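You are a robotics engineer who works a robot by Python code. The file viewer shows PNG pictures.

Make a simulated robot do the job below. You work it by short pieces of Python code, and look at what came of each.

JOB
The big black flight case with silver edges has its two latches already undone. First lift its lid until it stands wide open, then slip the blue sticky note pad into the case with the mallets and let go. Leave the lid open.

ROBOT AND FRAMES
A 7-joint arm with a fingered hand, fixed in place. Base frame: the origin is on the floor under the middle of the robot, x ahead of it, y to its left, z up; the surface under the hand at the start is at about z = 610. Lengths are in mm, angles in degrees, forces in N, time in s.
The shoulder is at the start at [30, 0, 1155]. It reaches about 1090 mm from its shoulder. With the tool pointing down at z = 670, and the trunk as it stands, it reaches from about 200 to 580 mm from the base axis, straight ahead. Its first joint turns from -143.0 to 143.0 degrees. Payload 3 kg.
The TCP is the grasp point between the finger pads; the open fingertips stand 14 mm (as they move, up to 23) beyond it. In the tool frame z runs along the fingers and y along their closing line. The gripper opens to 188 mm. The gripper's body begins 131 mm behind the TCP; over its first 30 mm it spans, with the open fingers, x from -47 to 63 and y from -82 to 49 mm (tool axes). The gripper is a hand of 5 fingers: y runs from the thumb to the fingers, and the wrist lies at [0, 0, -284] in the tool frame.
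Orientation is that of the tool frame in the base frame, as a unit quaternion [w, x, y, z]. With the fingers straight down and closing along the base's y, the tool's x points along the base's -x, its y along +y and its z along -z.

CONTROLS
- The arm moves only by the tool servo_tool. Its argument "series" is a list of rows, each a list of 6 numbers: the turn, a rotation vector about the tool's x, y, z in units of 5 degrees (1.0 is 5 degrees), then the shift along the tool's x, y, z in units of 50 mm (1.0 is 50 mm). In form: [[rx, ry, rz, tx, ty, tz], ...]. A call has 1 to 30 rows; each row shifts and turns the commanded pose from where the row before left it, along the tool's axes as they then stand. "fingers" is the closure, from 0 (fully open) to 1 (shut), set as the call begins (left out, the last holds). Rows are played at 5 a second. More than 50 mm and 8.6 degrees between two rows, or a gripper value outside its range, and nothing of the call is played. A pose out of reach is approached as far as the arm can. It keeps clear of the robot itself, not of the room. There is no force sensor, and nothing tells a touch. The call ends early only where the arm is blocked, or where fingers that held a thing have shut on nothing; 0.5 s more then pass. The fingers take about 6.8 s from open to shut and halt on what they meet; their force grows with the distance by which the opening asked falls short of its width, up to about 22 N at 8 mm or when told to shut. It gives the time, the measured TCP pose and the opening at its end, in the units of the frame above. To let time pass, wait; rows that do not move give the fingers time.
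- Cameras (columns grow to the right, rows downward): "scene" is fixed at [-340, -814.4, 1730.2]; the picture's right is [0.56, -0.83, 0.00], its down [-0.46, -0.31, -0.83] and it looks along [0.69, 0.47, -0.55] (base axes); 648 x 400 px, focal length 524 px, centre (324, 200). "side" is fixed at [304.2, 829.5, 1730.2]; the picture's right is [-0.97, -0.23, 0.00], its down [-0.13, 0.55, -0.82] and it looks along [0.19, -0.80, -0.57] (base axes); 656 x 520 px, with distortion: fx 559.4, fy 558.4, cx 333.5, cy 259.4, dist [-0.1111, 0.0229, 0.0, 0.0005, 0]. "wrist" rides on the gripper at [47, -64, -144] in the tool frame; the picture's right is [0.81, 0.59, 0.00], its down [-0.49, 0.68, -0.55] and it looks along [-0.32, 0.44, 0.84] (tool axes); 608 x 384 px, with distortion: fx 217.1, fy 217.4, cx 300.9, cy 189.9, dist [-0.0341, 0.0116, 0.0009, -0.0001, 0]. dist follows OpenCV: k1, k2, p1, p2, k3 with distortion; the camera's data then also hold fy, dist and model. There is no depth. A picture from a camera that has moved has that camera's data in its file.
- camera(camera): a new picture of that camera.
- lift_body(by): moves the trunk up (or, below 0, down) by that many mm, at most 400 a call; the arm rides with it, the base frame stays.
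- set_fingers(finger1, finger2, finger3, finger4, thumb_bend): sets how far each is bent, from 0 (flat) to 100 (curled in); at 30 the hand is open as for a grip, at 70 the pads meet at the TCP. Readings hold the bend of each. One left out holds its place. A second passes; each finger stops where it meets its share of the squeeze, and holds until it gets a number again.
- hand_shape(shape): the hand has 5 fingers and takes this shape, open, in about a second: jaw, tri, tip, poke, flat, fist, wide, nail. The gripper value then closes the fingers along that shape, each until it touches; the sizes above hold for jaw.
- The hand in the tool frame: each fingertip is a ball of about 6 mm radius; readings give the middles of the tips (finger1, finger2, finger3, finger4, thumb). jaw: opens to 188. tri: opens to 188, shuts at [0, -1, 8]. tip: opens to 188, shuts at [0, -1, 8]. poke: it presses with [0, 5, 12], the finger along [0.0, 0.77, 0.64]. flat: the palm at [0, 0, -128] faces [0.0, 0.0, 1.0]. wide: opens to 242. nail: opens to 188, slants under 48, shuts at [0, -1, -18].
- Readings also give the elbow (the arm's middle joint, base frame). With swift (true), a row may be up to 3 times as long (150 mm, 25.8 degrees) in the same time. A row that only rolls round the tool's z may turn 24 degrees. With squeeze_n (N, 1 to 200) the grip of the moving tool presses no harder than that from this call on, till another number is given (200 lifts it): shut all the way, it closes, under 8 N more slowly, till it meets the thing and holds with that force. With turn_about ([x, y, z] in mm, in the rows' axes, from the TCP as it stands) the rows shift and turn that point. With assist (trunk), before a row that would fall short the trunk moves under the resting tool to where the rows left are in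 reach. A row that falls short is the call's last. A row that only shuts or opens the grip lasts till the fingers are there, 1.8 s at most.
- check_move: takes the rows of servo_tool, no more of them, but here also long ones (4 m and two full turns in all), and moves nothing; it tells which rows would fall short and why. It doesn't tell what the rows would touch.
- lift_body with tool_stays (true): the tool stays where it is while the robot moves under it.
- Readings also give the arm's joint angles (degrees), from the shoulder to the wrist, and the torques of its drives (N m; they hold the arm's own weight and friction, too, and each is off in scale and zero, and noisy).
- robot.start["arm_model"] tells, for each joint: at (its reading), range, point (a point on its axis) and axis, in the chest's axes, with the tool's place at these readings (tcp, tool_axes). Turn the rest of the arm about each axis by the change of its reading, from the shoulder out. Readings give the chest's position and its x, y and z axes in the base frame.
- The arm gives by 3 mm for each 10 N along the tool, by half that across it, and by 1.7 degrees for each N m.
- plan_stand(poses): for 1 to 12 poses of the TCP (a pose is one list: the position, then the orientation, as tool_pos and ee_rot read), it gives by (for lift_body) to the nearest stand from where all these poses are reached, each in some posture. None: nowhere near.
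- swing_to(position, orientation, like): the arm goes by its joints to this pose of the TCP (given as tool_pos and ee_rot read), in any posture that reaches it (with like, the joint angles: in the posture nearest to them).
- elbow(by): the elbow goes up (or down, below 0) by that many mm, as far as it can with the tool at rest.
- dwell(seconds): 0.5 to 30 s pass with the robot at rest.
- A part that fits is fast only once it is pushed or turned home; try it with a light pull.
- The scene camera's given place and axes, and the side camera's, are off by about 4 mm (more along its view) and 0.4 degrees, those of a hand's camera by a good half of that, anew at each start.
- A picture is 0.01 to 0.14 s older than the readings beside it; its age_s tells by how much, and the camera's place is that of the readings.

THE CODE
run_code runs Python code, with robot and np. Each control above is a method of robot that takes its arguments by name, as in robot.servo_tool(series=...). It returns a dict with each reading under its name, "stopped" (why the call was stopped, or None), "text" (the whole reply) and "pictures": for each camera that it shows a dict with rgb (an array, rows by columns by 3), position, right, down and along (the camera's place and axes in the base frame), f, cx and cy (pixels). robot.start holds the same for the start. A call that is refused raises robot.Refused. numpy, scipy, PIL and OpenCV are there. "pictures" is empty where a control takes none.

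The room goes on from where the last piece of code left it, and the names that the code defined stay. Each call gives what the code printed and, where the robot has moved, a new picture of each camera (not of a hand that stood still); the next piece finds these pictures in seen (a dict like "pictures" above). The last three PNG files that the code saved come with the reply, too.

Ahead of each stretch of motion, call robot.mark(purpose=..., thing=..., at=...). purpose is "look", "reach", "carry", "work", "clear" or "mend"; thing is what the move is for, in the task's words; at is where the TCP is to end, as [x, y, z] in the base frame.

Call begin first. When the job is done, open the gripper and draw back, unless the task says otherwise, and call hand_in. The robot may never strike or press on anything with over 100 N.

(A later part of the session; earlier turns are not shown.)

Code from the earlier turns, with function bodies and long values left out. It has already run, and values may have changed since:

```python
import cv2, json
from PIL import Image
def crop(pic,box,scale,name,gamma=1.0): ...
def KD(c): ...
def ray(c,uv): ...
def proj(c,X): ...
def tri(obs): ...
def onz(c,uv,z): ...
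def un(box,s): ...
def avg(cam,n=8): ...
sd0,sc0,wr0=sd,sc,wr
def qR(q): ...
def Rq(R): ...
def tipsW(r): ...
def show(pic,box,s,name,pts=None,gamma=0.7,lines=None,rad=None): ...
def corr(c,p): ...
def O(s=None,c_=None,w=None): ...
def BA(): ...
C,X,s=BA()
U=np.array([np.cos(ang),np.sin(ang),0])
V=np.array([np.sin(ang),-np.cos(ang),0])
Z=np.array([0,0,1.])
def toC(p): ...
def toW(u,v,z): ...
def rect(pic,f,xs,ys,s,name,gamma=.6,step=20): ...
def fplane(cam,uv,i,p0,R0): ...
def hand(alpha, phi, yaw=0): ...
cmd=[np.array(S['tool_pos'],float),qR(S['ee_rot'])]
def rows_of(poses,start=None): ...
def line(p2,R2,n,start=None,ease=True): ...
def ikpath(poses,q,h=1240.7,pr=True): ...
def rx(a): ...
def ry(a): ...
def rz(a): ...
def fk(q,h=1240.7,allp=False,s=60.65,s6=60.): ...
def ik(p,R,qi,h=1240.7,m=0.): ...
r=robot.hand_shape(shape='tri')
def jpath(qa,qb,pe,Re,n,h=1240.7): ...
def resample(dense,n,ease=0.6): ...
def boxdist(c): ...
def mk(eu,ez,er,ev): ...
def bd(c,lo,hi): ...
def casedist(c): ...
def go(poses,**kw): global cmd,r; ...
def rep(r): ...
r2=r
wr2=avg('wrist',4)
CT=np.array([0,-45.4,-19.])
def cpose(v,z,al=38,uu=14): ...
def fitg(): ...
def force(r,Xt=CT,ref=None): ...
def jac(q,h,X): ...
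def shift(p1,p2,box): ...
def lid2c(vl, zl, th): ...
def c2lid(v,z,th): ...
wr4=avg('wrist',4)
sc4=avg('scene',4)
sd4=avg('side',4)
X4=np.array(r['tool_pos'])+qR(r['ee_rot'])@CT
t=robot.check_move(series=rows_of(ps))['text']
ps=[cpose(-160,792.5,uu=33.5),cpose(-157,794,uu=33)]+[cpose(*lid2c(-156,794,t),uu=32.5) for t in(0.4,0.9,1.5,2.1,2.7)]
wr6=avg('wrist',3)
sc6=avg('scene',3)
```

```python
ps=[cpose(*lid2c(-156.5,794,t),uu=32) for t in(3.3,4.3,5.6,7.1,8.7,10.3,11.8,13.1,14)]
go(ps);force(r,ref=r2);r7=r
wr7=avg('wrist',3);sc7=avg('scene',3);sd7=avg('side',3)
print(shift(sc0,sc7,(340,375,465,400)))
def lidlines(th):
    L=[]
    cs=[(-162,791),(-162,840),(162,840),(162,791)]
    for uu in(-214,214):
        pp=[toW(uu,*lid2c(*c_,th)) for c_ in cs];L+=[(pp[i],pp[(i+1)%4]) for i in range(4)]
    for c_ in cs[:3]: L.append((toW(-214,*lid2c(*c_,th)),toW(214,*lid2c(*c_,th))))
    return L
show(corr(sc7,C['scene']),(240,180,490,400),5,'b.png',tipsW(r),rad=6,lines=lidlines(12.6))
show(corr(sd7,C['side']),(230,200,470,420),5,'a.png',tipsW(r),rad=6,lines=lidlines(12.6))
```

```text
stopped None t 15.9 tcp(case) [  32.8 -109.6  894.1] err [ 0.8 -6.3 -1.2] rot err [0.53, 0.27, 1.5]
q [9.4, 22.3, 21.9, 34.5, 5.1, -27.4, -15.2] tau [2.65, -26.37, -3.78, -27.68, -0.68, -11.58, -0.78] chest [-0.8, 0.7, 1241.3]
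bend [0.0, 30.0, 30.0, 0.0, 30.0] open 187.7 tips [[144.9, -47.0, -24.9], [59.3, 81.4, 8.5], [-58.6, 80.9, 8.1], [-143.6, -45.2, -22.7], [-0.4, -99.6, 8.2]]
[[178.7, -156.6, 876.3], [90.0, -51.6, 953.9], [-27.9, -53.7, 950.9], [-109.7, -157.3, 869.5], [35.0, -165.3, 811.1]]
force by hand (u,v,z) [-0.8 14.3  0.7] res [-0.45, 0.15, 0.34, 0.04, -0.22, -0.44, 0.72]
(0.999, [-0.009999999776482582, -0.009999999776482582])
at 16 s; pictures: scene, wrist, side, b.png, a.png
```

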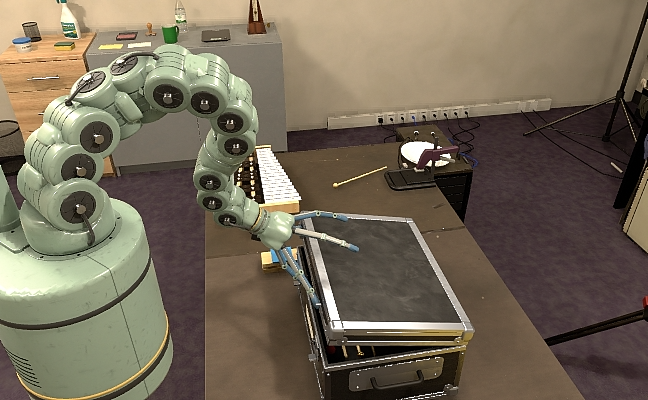

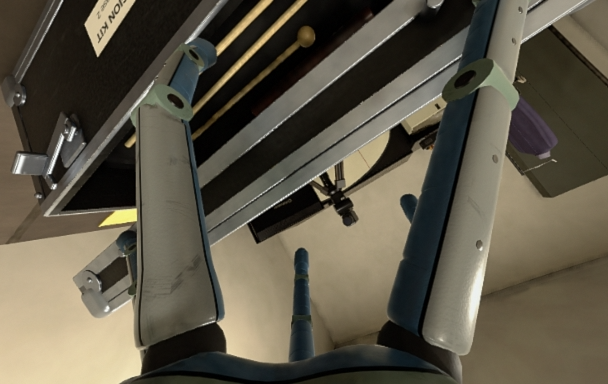

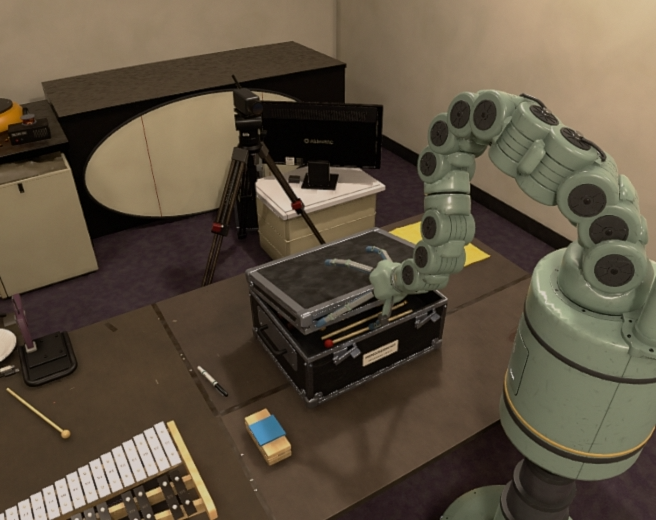

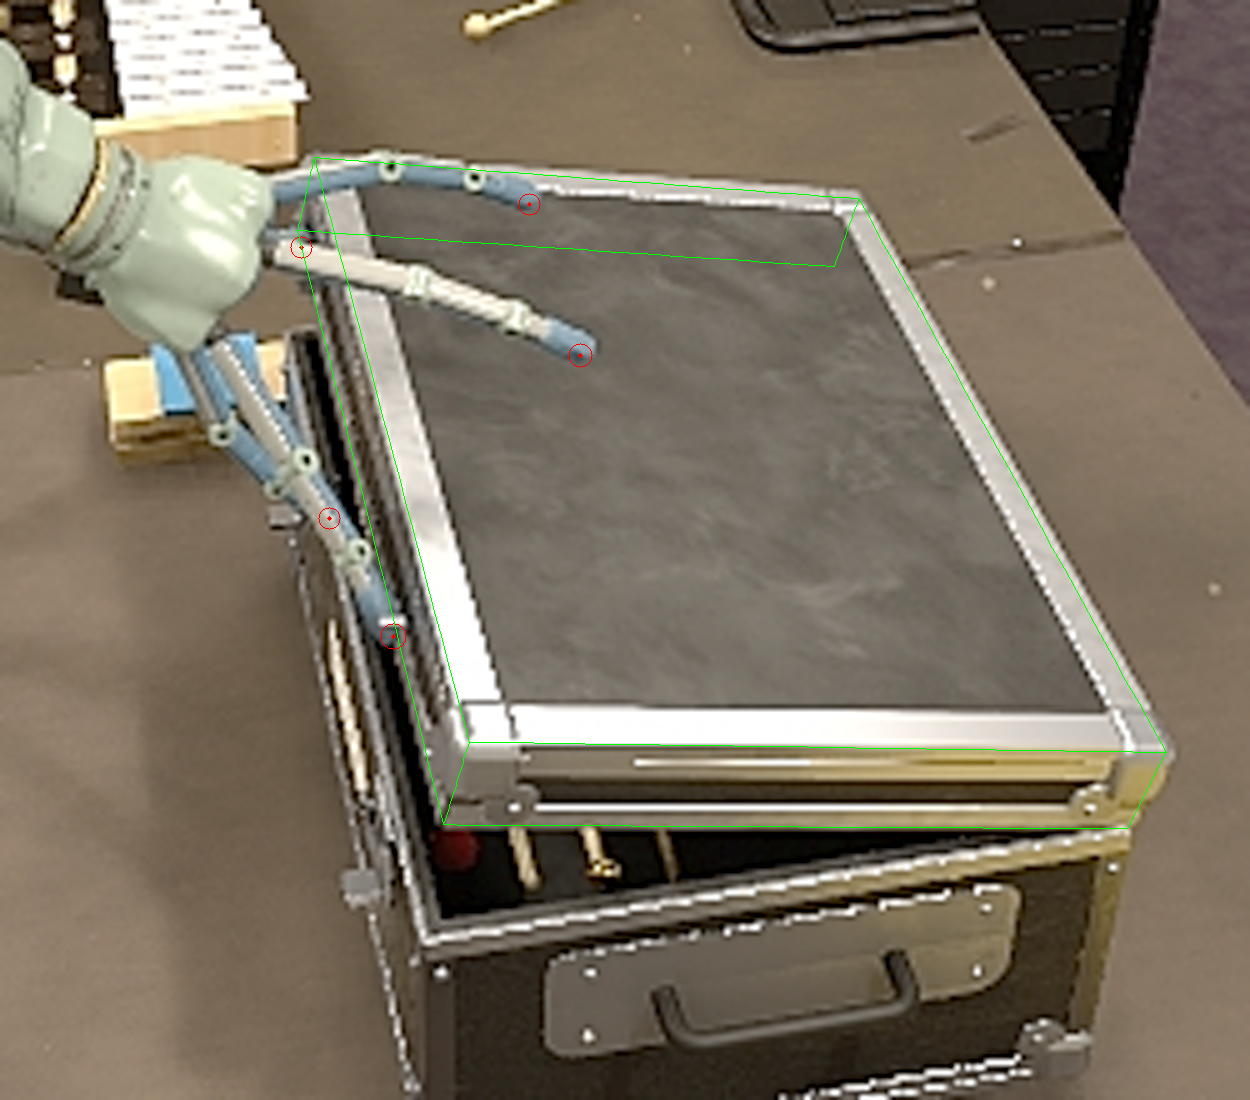

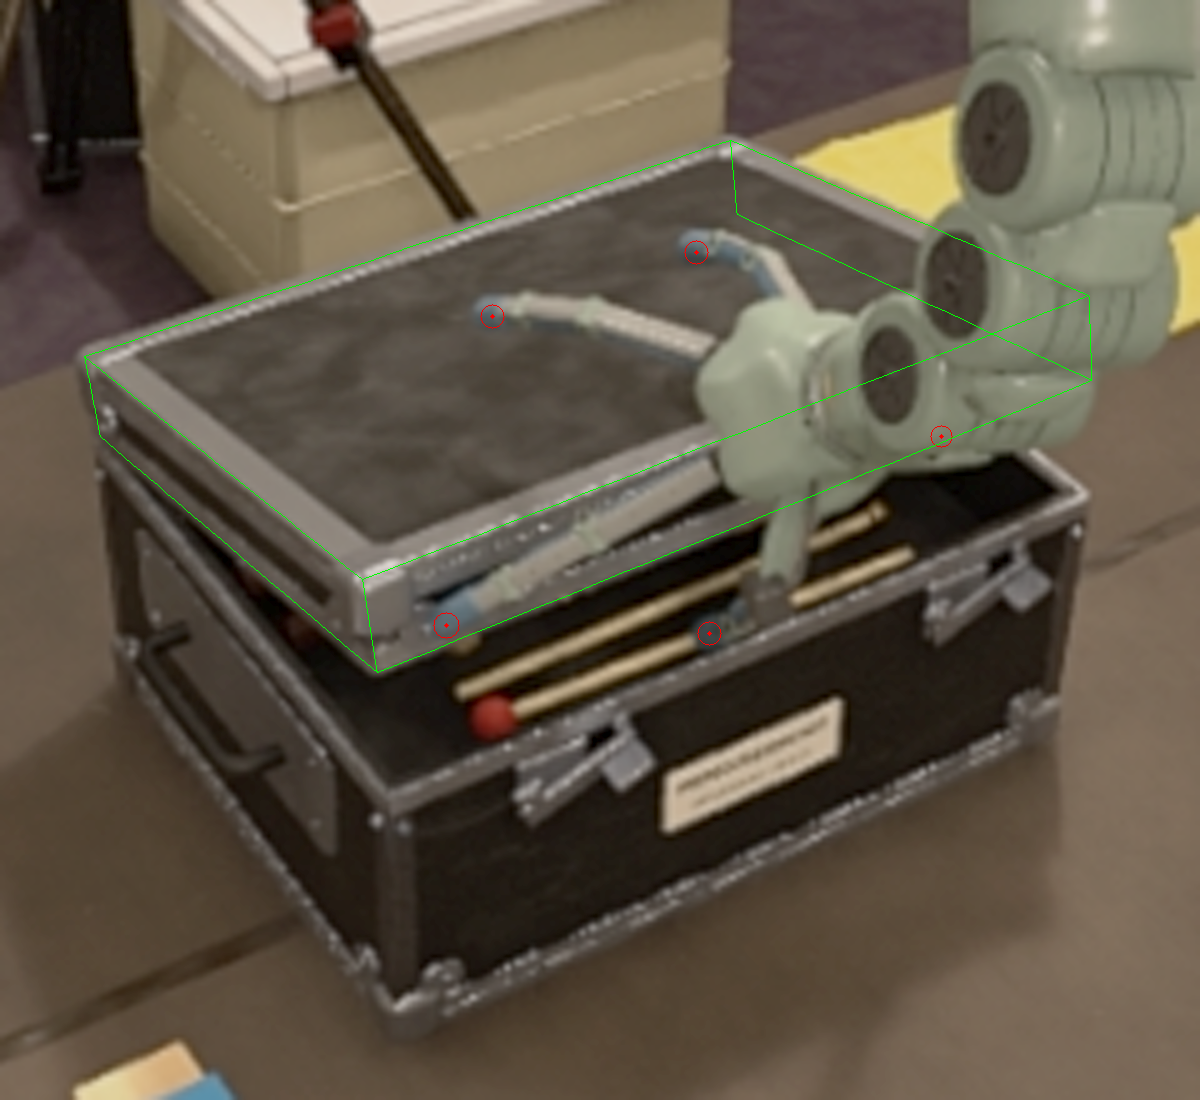

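```python
w=np.minimum(1,np.minimum(np.arange(1,16),np.arange(15,0,-1))/3.);ths=14+14*np.cumsum(w)/w.sum()
ps=[cpose(*lid2c(-156.5,794,t),uu=32) for t in ths]
t=robot.check_move(series=rows_of(ps))['text'];print(t)
if t.startswith('every'):
    go(ps,fingers=0.5,squeeze_n=20);force(r,ref=r2);r8=r
    wr8=avg('wrist',3);sc8=avg('scene',3);sd8=avg('side',3)
    print(shift(sc0,sc8,(340,375,465,400)))
    show(corr(sc8,C['scene']),(240,130,500,400),5,'b.png',tipsW(r),rad=6,lines=lidlines(26.6))
    show(corr(wr8,C['wrist']),(0,0,608,384),2,'a.png',tipsW(r),rad=6,gamma=.5)
    print([c2lid(*toC(p)[1:],26.6)-[-161,791] for p in tipsW(r)])
```

```text
every row is in reach
fingertips at the last pose, as now bent (base frame): [[582.0, -134.0, 947.0], [597.0, -268.0, 1028.0], [513.0, -352.0, 1028.0], [381.0, -339.0, 947.0], [476.0, -231.0, 885.0]]
stopped None t 19.4 tcp(case) [ 34.9 -82.1 968.5] err [ 2.9 -7.4  0.8] rot err [1.09, 0.75, 0.45]
q [14.2, 17.2, 20.0, 35.3, 12.5, -24.2, -23.5] tau [3.08, -20.59, -3.64, -28.82, -0.44, -10.73, -0.32] chest [-1.0, 0.8, 1241.3]
bend [0.0, 50.0, 50.0, 0.0, 49.0] open 94.6 tips [[139.6, -44.3, -20.3], [31.3, 43.5, 7.7], [-31.1, 43.2, 8.1], [-143.6, -45.2, -22.7], [0.0, -55.3, 6.8]]
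[[174.5, -126.6, 948.9], [65.9, -48.9, 997.9], [3.6, -48.4, 996.5], [-108.7, -127.5, 945.7], [35.4, -111.7, 921.3]]
force by hand (u,v,z) [-1.6 15.7 -2.4] res [-0.23, 0.23, -0.55, 0.19, -0.45, -0.68, 0.2]
(0.998, [-0.03999999910593033, -0.009999999776482582])
[array([-5.6, 11.5]), array([41.9, 90.1]), array([42.9, 89.1]), array([-5. ,  8.2]), array([20. , -6.5])]
at 19 s; pictures: scene, wrist, side, b.png, a.png
```

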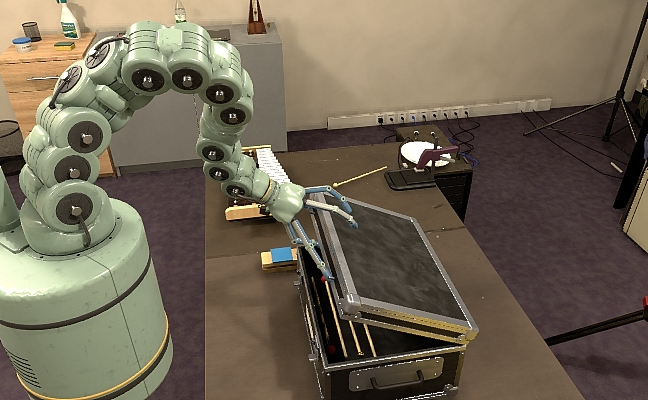

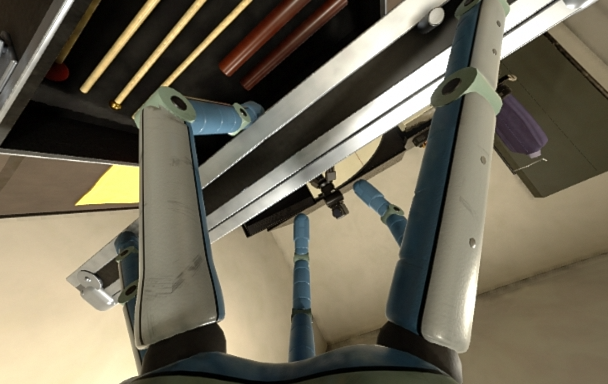

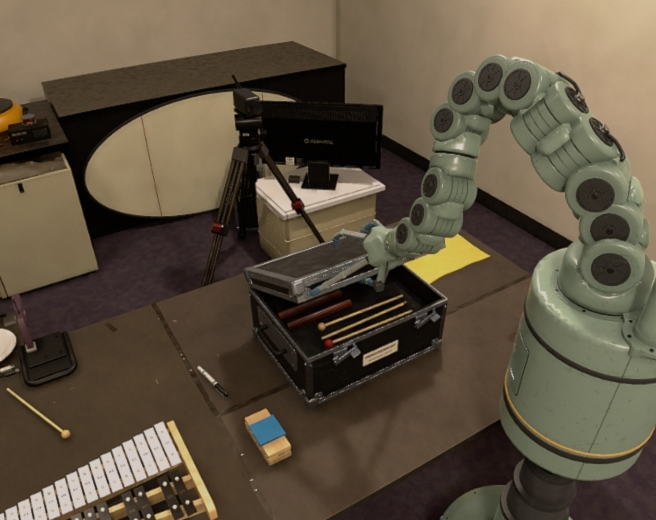

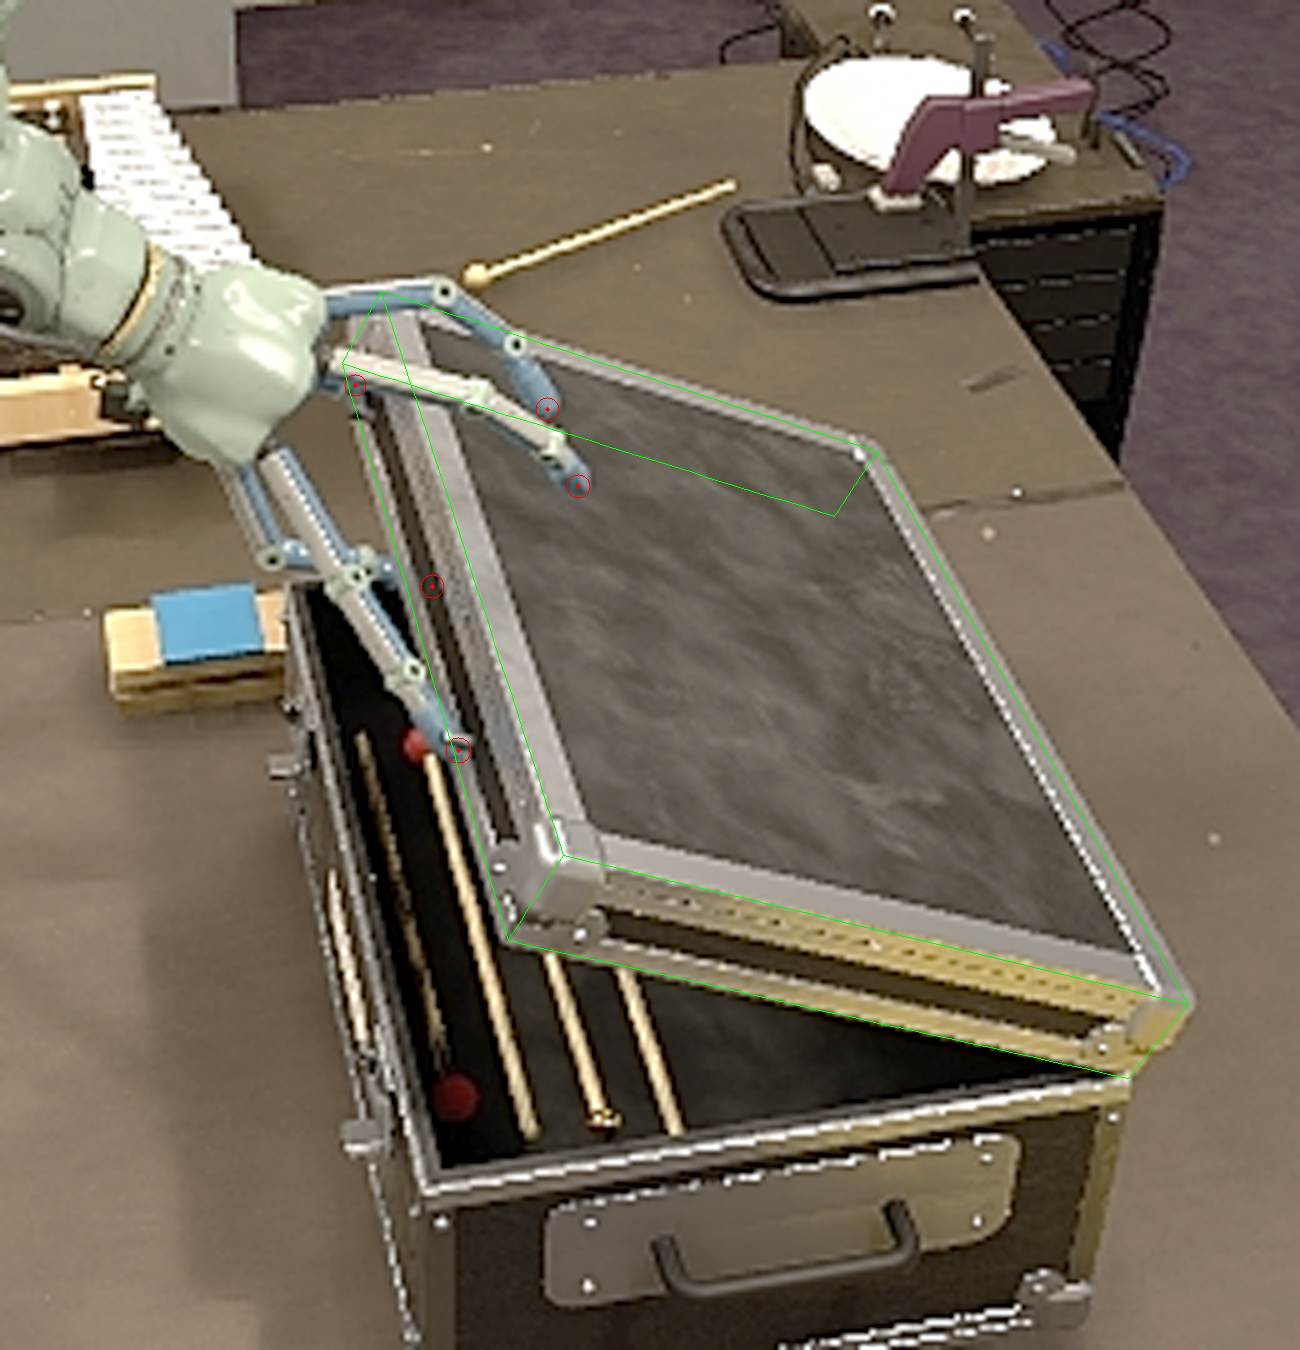

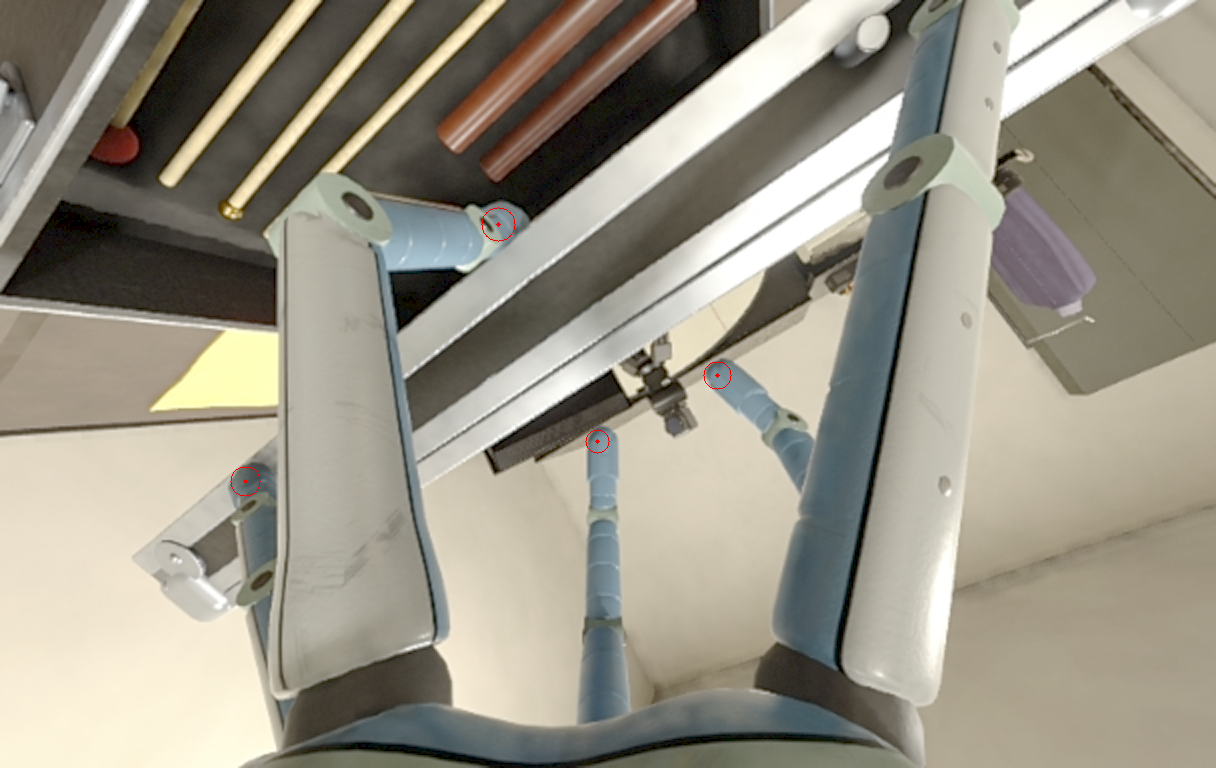

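```python
b5=un((240,130),5);sc8c=corr(sc8,C['scene']);wr8c=corr(wr8,C['wrist']);p8=np.array(r8['tool_pos']);R8=qR(r8['ee_rot'])
print([fplane(sc8c,b5(*p),1,p8,R8) for p in[(443,291),(515,343),(549,402)]])
print([fplane(sc8c,b5(*p),4,p8,R8) for p in[(272,557),(368,560)]])
w2=un((0,0),2)
print([fplane(wr8c,w2(*p),4,p8,R8) for p in[(335,222),(478,238),(503,225)]])
print([fplane(wr8c,w2(*p),1,p8,R8) for p in[(783,428),(722,376)]])
def fing(rr,phi):
    # tip at (rr, 8), distal link turned inward by phi
    tip=np.array([rr,8.]);dip=tip-34*np.array([-np.sin(np.radians(phi)),np.cos(np.radians(phi))]);B=np.array([42.5,-131])
    d=dip-B;L=np.linalg.norm(d);a_=(71**2-48**2+L*L)/(2*L);hh=np.sqrt(max(0,71**2-a_*a_));e=d/L
    return np.array([B,B+a_*e+hh*np.array([e[1],-e[0]]),dip,tip])
for rr,ph in((100,-7),(53,10),(53,20),(53,30),(6,30),(6,45)): print(rr,ph,fing(rr,ph).round().tolist())
```

```text
[array([ 78. , -71.2]), array([ 73.9, -23.4]), array([57. ,  7.4])]
[array([ 81. , -72.7]), array([ 58.7, -31. ])]
[array([ 77.1, -64.8]), array([ 57.2, -16.2]), array([53.9, 10.2])]
[array([ 74. , -19.9]), array([55.5,  7.2])]
100 -7 [[42.0, -131.0], [81.0, -71.0], [96.0, -26.0], [100.0, 8.0]]
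53 10 [[42.0, -131.0], [78.0, -70.0], [59.0, -25.0], [53.0, 8.0]]
53 20 [[42.0, -131.0], [79.0, -70.0], [65.0, -24.0], [53.0, 8.0]]
53 30 [[42.0, -131.0], [77.0, -69.0], [70.0, -21.0], [53.0, 8.0]]
6 30 [[42.0, -131.0], [51.0, -60.0], [23.0, -21.0], [6.0, 8.0]]
6 45 [[42.0, -131.0], [49.0, -60.0], [30.0, -16.0], [6.0, 8.0]]
at 19 s; pictures: none, as the robot has not moved
```

```python
def phi_of(c_): return np.interp(c_,[0,.5,1],[-7,33,50])
def hand2d(cth,cf,load=15):
    th=fing(100-94*cth,phi_of(cth)-load)*[-1,1];f2=fing(100-94*cf,phi_of(cf))*[.809,1]
    return {'th':th,'f2':f2,'f1':np.array([[-13,-131],[-45.4,-19.]])}   # (up, z)
def inlid(pl,x,y,beta):
    b_=np.radians(beta);return np.array([x,y])+pl[:,:1]*np.array([np.sin(b_),np.cos(b_)])+pl[:,1:]*np.array([np.cos(b_),-np.sin(b_)])
def dense2(pl): return np.vstack([np.linspace(p,q,25) for p,q in zip(pl[:-1],pl[1:])])
def sdbox(p,lo,hi):
    d=np.maximum(np.array(lo)-p,p-np.array(hi));return np.linalg.norm(np.maximum(d,0),axis=1)+np.minimum(d.max(1),0)
PAN=41
def gaps(x,y,beta,cth,cf,load=15):
    return {k:round(float(np.minimum(sdbox(dense2(inlid(pl,x,y,beta)),[0,0],[9,49]),sdbox(dense2(inlid(pl,x,y,beta)),[0,PAN],[322,49])).min()-6.5),1) for k,pl in hand2d(cth,cf,load).items()}
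def ycarry(x,beta,c_):
    for y in np.arange(-20,110,.5):
        g=gaps(x,y,beta,c_,c_)
        if g['th']<=0: return y
def draw(cfgs,name):
    ims=[]
    for th,x,y,al,cth,cf in cfgs:
        im=np.full((330,330,3),255,np.uint8);t=np.radians(th);M=np.array([[np.cos(t),np.sin(t)],[-np.sin(t),np.cos(t)]])
        f=lambda P:((np.array(P)@M.T)*[1.4,-1.4]+[200,190]).round().astype(np.int32)
        cv2.fillPoly(im,[f([[0,0],[9,0],[9,PAN],[150,PAN],[150,49],[0,49]])],(90,90,90))
        for (k,pl),col in zip(hand2d(cth,cf).items(),[(255,0,0),(0,0,255),(0,170,0)]): cv2.polylines(im,[f(inlid(pl,x,y,al-th))],False,col,18 if k!='f1' else 3)
        cv2.putText(im,str(th),(5,20),0,.6,(0,0,0));ims.append(im)
    while len(ims)%4: ims.append(ims[0]*0+255)
    Image.fromarray(np.vstack([np.hstack(ims[i:i+4]) for i in range(0,len(ims),4)])).save(name)
print('now cmd',c2lid(*toC(cmd[0])[1:],26.6)-[-161,791],'meas',c2lid(*toC(p8)[1:],26.6)-[-161,791])
cf=[]
for th,x,c_ in[(26.6,22,.5),(32,17,.6),(40,11,.68),(50,4,.68),(57,8,.76),(64,16,.82),(72,22,.85),(80,22,.85)]:
    y=ycarry(x,38-th,c_);print(th,x,y,c_,gaps(x,y,38-th,c_,c_),{k:inlid(pl,x,y,38-th)[-1] for k,pl in hand2d(c_,c_).items()});cf.append((th,x,y,38,c_,c_))
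draw(cf,'a.png')
```

```text
now cmd [32.3 51.6] meas [25.3 49. ]
26.6 22 48.5 0.5 {'th': -0.3, 'f2': 33.4, 'f1': -0.9} {'th': array([19.4, -5. ]), 'f2': array([38.3, 88.9]), 'f1': array([-5.6,  7.8])}
32 17 41.0 0.6 {'th': -0.4, 'f2': 19.7, 'f1': 0.5} {'th': array([20.4, -3.2]), 'f2': array([28.6, 75.2]), 'f1': array([-6.6, -2.2])}
40 11 34.5 0.68 {'th': -0.4, 'f2': 8.5, 'f1': 6.7} {'th': array([20.3, -1.3]), 'f2': array([18., 64.]), 'f1': array([ -6.4, -11.5])}
50 4 33.5 0.68 {'th': -0.3, 'f2': 8.2, 'f1': 9.2} {'th': array([19.3, -0.1]), 'f2': array([ 5.8, 63.7]), 'f1': array([ -5.1, -14.9])}
57 8 31.5 0.76 {'th': -0.0, 'f2': 0.5, 'f1': 11.1} {'th': array([24.9,  7.1]), 'f2': array([ 8., 56.]), 'f1': array([  4.8, -17.6])}
64 16 40.5 0.82 {'th': -0.1, 'f2': 5.2, 'f1': 3.8} {'th': array([33.2, 23.4]), 'f2': array([15.1, 60.7]), 'f1': array([18.8, -8.6])}
72 22 47.0 0.85 {'th': -0.3, 'f2': 9.5, 'f1': 1.8} {'th': array([39.9, 34.8]), 'f2': array([19.5, 65. ]), 'f1': array([31.6, -1.3])}
80 22 44.5 0.85 {'th': -0.4, 'f2': 5.5, 'f1': 8.1} {'th': array([41.4, 34.9]), 'f2': array([17.1, 61.9]), 'f1': array([38.3, -2. ])}
at 19 s; pictures: a.png
```

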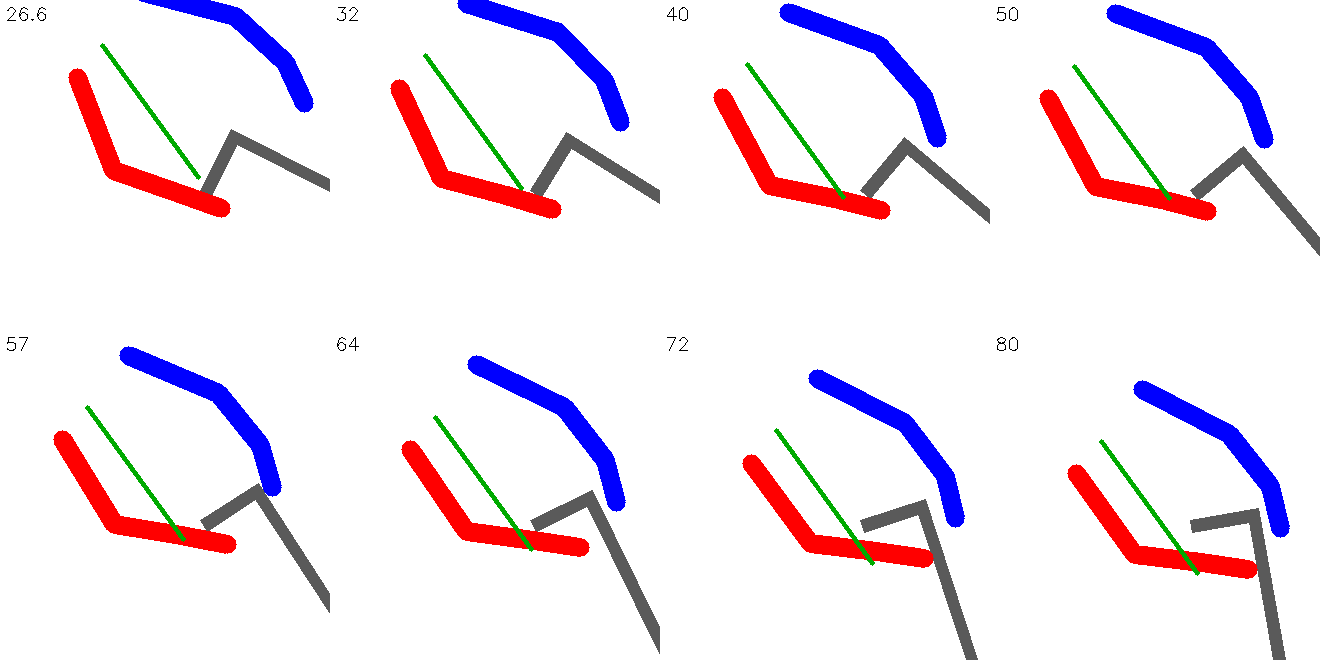

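```python
from scipy.interpolate import PchipInterpolator
def lpose(th,x,y,al=38,uu=32): return (toW(uu,*lid2c(-161+x,791+y,th)),hand(al,270))
def prof(a_,b_,n,k=3.):
    w=np.minimum(1,np.minimum(np.arange(1,n+1),np.arange(n,0,-1))/k);return a_+(b_-a_)*np.cumsum(w)/w.sum()
f=PchipInterpolator([26.6,29.5,33,40,50],[[32.3,51.6],[25,47],[18,41],[13,35.5],[9,35.5]])
ps=[lpose(t,*f(t)) for t in prof(26.6,50,13)]
t=robot.check_move(series=rows_of(ps))['text'];print(t)
def look(th):
    global wrN,scN,sdN
    wrN=corr(avg('wrist',2),C['wrist']);scN=corr(avg('scene',2),C['scene']);sdN=corr(avg('side',2),C['side'])
    print('case shift',shift(sc0,scN,(340,378,455,400)))
    show(scN,(270,80,600,400),4,'b.png',tipsW(r),rad=6,lines=lidlines(th))
    show(sdN,(200,70,470,420),4,'a.png',tipsW(r),rad=6,lines=lidlines(th),gamma=.55)
    print([c2lid(*toC(p)[1:],th)-[-161,791] for p in tipsW(r)])
if t.startswith('every'):
    go(ps,fingers=0.68);force(r,ref=r2);r9=r;look(50)
```

```text
every row is in reach
fingertips at the last pose, as now bent (base frame): [[628.0, -184.0, 1033.0], [605.0, -315.0, 1085.0], [561.0, -359.0, 1085.0], [426.0, -383.0, 1034.0], [539.0, -294.0, 1009.0]]
stopped None t 22.5 tcp(case) [  30.6  -12.  1056.1] err [-1.4  0.3  1. ] rot err [0.09, 0.0, 0.01]
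q [15.3, 13.3, 15.8, 31.9, 26.4, -17.2, -31.8] tau [-0.18, -19.41, -3.96, -9.12, -0.92, -3.57, -0.02] chest [0.1, 0.5, 1240.5]
bend [0.0, 57.0, 57.0, 0.0, 57.0] open 60.5 tips [[137.1, -45.1, -17.9], [22.3, 29.9, 7.9], [-22.6, 29.7, 8.2], [-138.4, -44.9, -18.1], [0.3, -35.6, 6.5]]
[[167.7, -53.9, 1031.7], [52.9, 12.7, 1074.8], [8.0, 12.8, 1074.4], [-107.8, -54.0, 1031.9], [30.9, -28.8, 1024.1]]
force by hand (u,v,z) [0.6 0.5 5.4] res [-0.4, 0.07, -0.04, 0.07, 0.13, -0.38, -0.0]
case shift (0.998, [-0.05000000074505806, 0.0])
[array([  0.2, -11.5]), array([10. , 67.2]), array([10.3, 67.1]), array([ -0. , -11.3]), array([22.1,  2.9])]
at 22 s; pictures: scene, wrist, side, b.png, a.png
```

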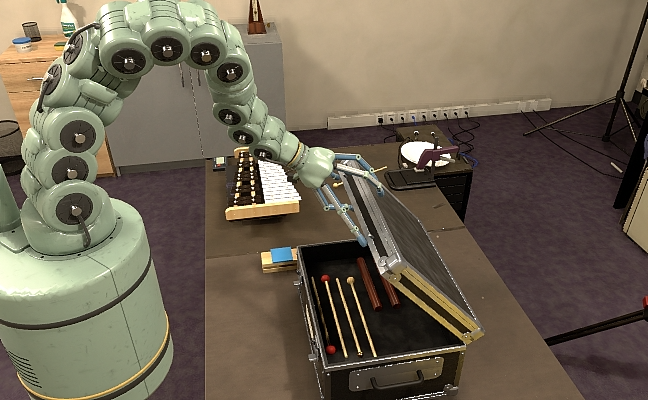

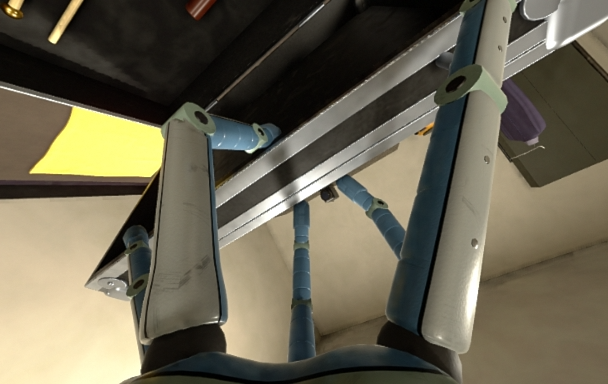

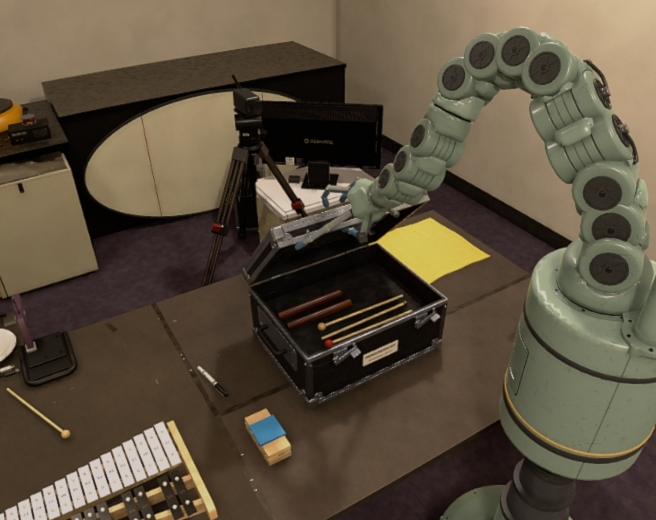

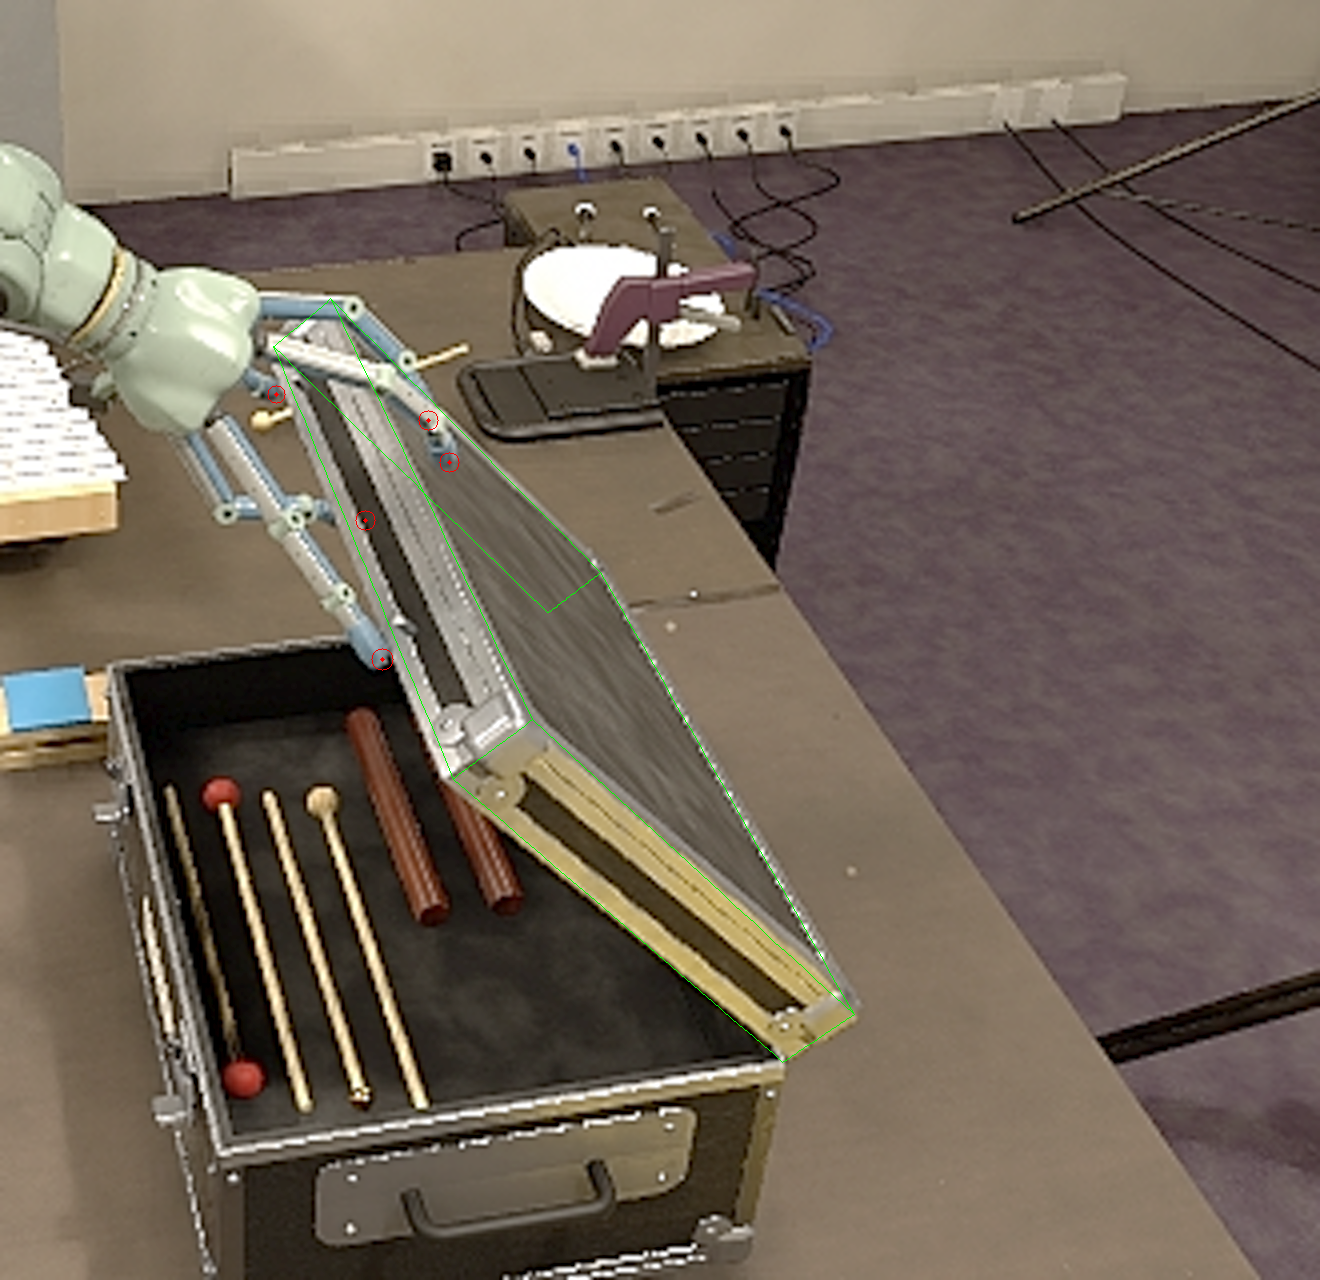

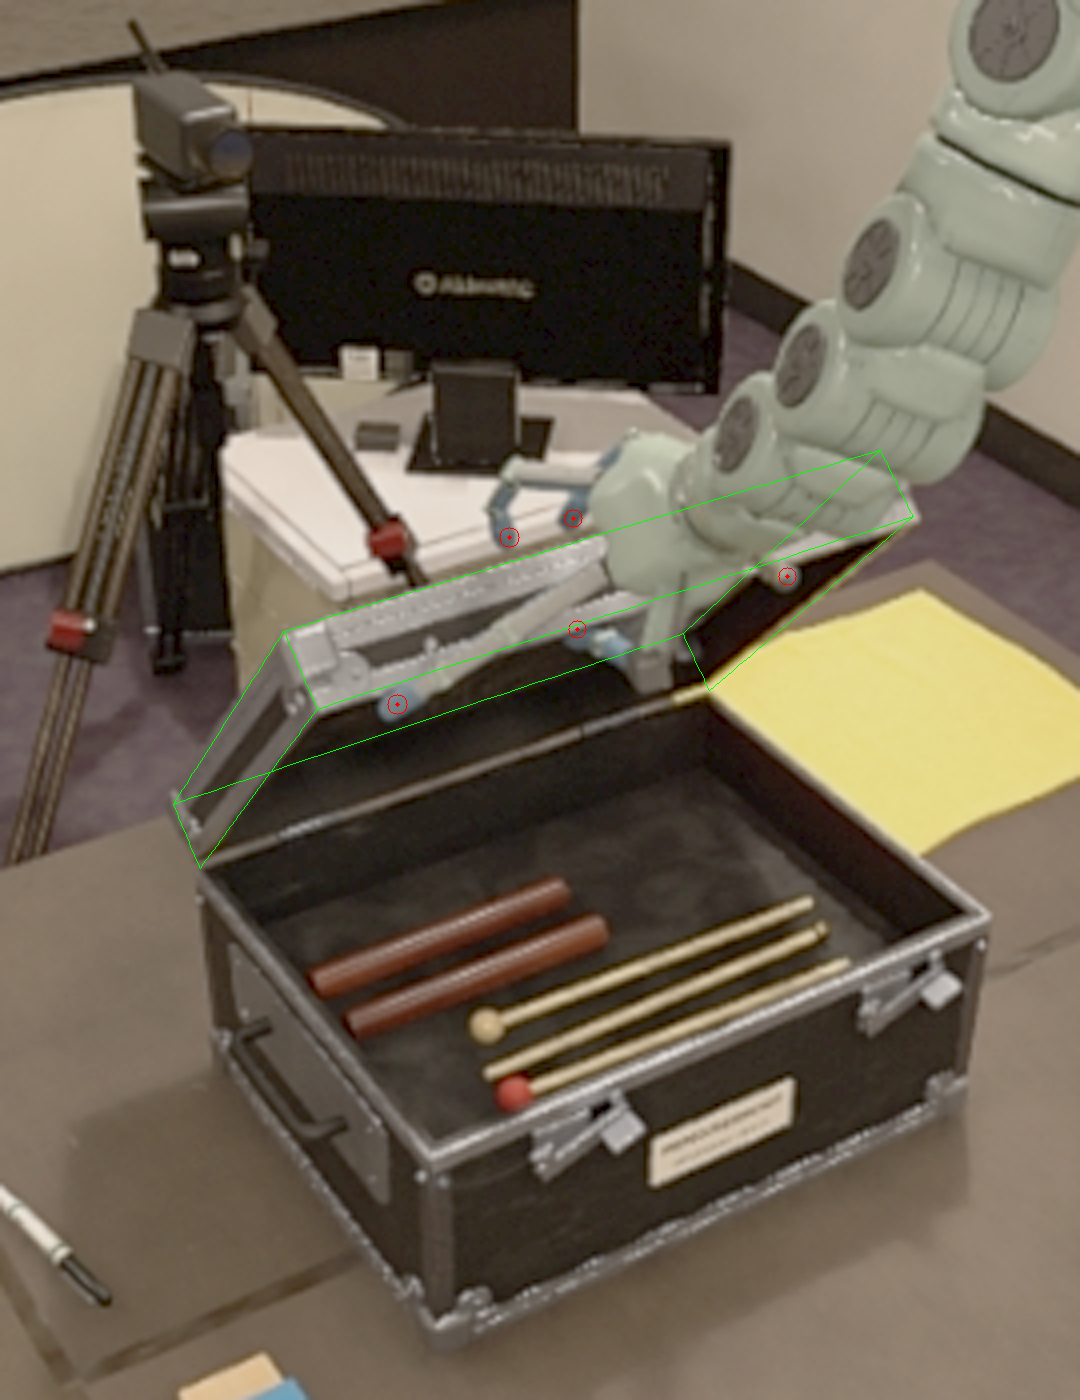

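```python
L=lidlines(50)+[(toW(-205,*lid2c(-152,832,50)),toW(-205,*lid2c(152,832,50))),(toW(-205,*lid2c(152,832,50)),toW(205,*lid2c(152,832,50)))]
show(wrN,(0,0,608,384),2.2,'a.png',None,gamma=.4,lines=L)
for th,x,y,c_ in[(57,15,36,.76),(64,20,40,.82),(72,24,42,.83),(80,25,42,.83),(88,26,40,.83),(96,27,40,.83),(104,28,41,.83),(110,28,42,.83)]:
    print(th,gaps(x,y,38-th,c_,c_,5),inlid(hand2d(c_,c_)['f2'],x,y,38-th)[-1],ik(*lpose(th,x,y),np.array([25,22,5,12,10,5,0.])))
f=PchipInterpolator([50,57,64,72,80,88,96,104,112],[[9,35.5],[15,36],[20,39],[24,42],[25,42],[26,41],[27,41],[28,41],[28,42]])
print(robot.check_move(series=rows_of([lpose(t,*f(t)) for t in np.arange(52,112,2)]))['text'])
```

```text
57 {'th': 5.9, 'f2': 5.0, 'f1': 6.9} [15.  60.5] (array([   8.1,   12.6,   28.9,   28.5, -153.4,   16.3,  123.3]), np.float64(0.07017951668747924))
64 {'th': 9.1, 'f2': 4.7, 'f1': 5.1} [19.1 60.2] (array([ 29.2,  15. ,  -7.5,  26.4,  37.6,  -7.4, -10.3]), np.float64(0.013171547083841795))
72 {'th': 6.2, 'f2': 5.7, 'f1': 7.2} [20.7 61.2] (array([ 64.1,  14.7, -36. ,  17.4,   6.7,   1.6,  52.7]), np.float64(0.09418112395744932))
80 {'th': 3.5, 'f2': 3.8, 'f1': 11.7} [19.  60.6] (array([ 64.3,  18.4, -30.2,  14.1, -24.2,   4.6,  68.5]), np.float64(0.06381745068171911))
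88 {'th': 2.5, 'f2': -1.7, 'f1': 18.7} [17.5 57.6] (array([-13.8,  24.2,  30.1,   7.1, -27.3,   6.6,  13.8]), np.float64(0.026948626997892695))
96 {'th': -0.6, 'f2': -5.1, 'f1': 24.6} [16.2 56.2] (array([  6.9,  26.1,  16.4,   7. , -23.9,   7. ,  21. ]), np.float64(0.019951367681445727))
104 {'th': -4.9, 'f2': -7.2, 'f1': 29.3} [15.  55.5] (array([ 25.7,  30.8,   3.6,   0.8, -16.5,  11.4,  21.5]), np.float64(0.04850341201627019))
110 {'th': -8.3, 'f2': -8.2, 'f1': 24.6} [13.6 55.1] (array([ 32.2,  34.3,  -0.3,  -3.8, -15.7,  13.4,  20. ]), np.float64(19.522955219841656))
would fall short: row 28, 29, 30 (row 28: joint 5 at its end (1 is at the shoulder); short by 7.0 mm and 0.0 degrees; no clear posture reaches the last pose from here; it does with the tool turned by [-3.0, -12.0, 8.0] degrees about the base axes; with assist the robot looks for a place from which the rows are in reach)
fingertips at the last pose, as now bent (base frame): [[851.0, -410.0, 1032.0], [816.0, -539.0, 1075.0], [785.0, -570.0, 1075.0], [656.0, -605.0, 1032.0], [772.0, -526.0, 1024.0]]
at 22 s; pictures: scene, wrist, side, a.png
```

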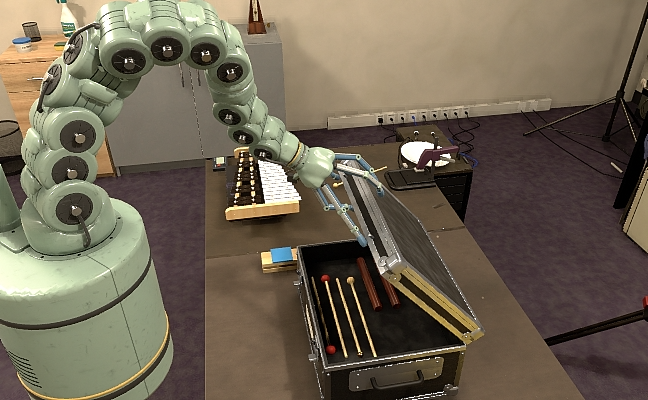

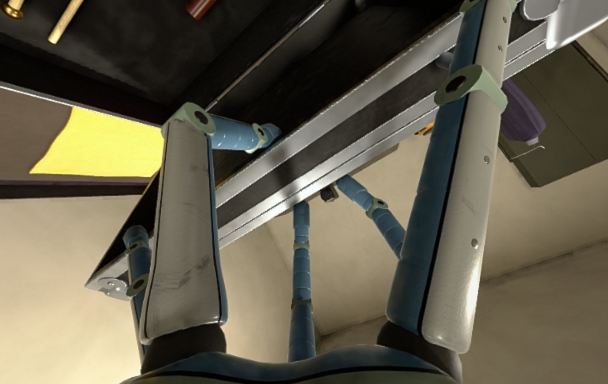

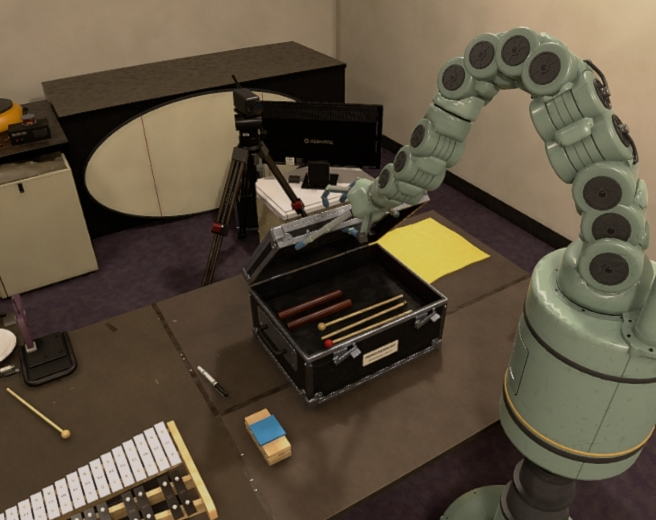

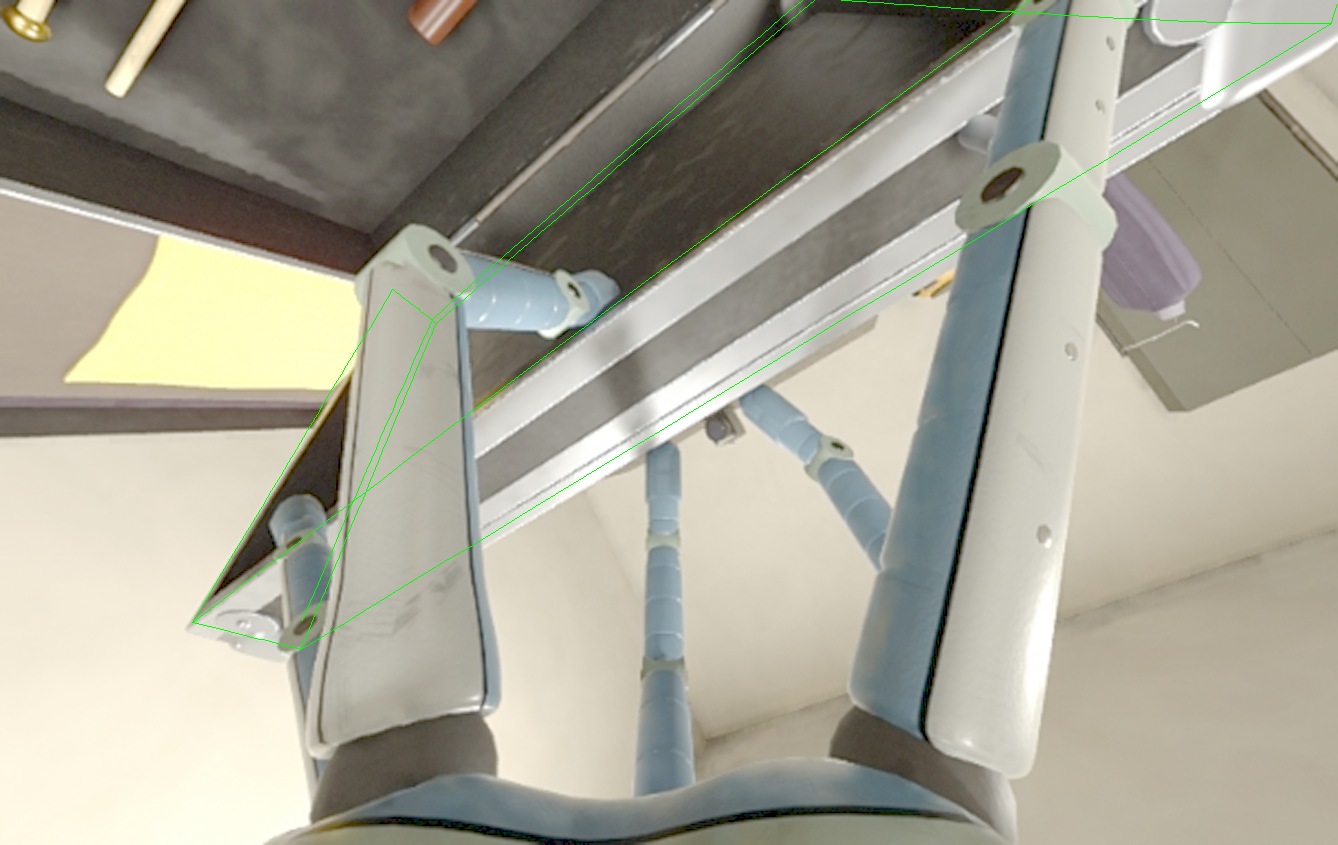

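```python
f=PchipInterpolator([50,57,64,72,80,88],[[9,35.5,38],[14,36,38.5],[19,39,40],[21,42,42],[21,42,43],[21,42,43]])
ps=[lpose(t,*f(t)) for t in prof(50,88,17)]
t=robot.check_move(series=rows_of(ps))['text'];print(t)
if t.startswith('every'):
    go(ps,fingers=0.83);force(r,ref=r2);r10=r;look(88)
    show(wrN,(0,0,608,384),2,'c.png',None,gamma=.5,lines=lidlines(88))
```

```text
every row is in reach
fingertips at the last pose, as now bent (base frame): [[772.0, -331.0, 1076.0], [740.0, -463.0, 1113.0], [709.0, -494.0, 1113.0], [578.0, -527.0, 1076.0], [693.0, -447.0, 1066.0]]
stopped stopped in row 15: the held thing left the tool; the commanded pose is now the measured one t 25.7 tcp(case) [  31.6  168.8 1097.7] err [ -0.4 -25.6   2.4] rot err [0.26, -0.09, 0.42]
q [17.5, 20.3, 9.3, 14.8, 127.3, -6.0, -127.7] tau [-0.55, -18.21, -2.71, -4.97, 0.02, 0.54, -0.12] chest [0.1, 0.5, 1240.5]
bend [0.0, 62.0, 62.0, 0.0, 63.0] open 31.4 tips [[140.4, -46.3, -20.8], [15.1, 19.6, 9.3], [-14.5, 19.9, 9.0], [-140.6, -45.7, -21.2], [-0.1, -26.3, 8.9]]
[[172.4, 122.8, 1078.8], [46.5, 189.1, 1105.7], [16.9, 188.9, 1106.0], [-108.6, 121.2, 1078.3], [31.7, 157.3, 1072.4]]
force by hand (u,v,z) [ 0.9 -0.8  1.7] res [-0.6, 0.38, -0.89, -0.65, -0.09, -1.35, 0.12]
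case shift (0.998, [-0.05999999865889549, -0.0])
[array([ 34.9, -30.1]), array([10.4, 37.1]), array([10.1, 36.9]), array([ 35.4, -31.8]), array([42.5,  4.1])]
at 26 s; pictures: scene, wrist, side, b.png, a.png, c.png
```

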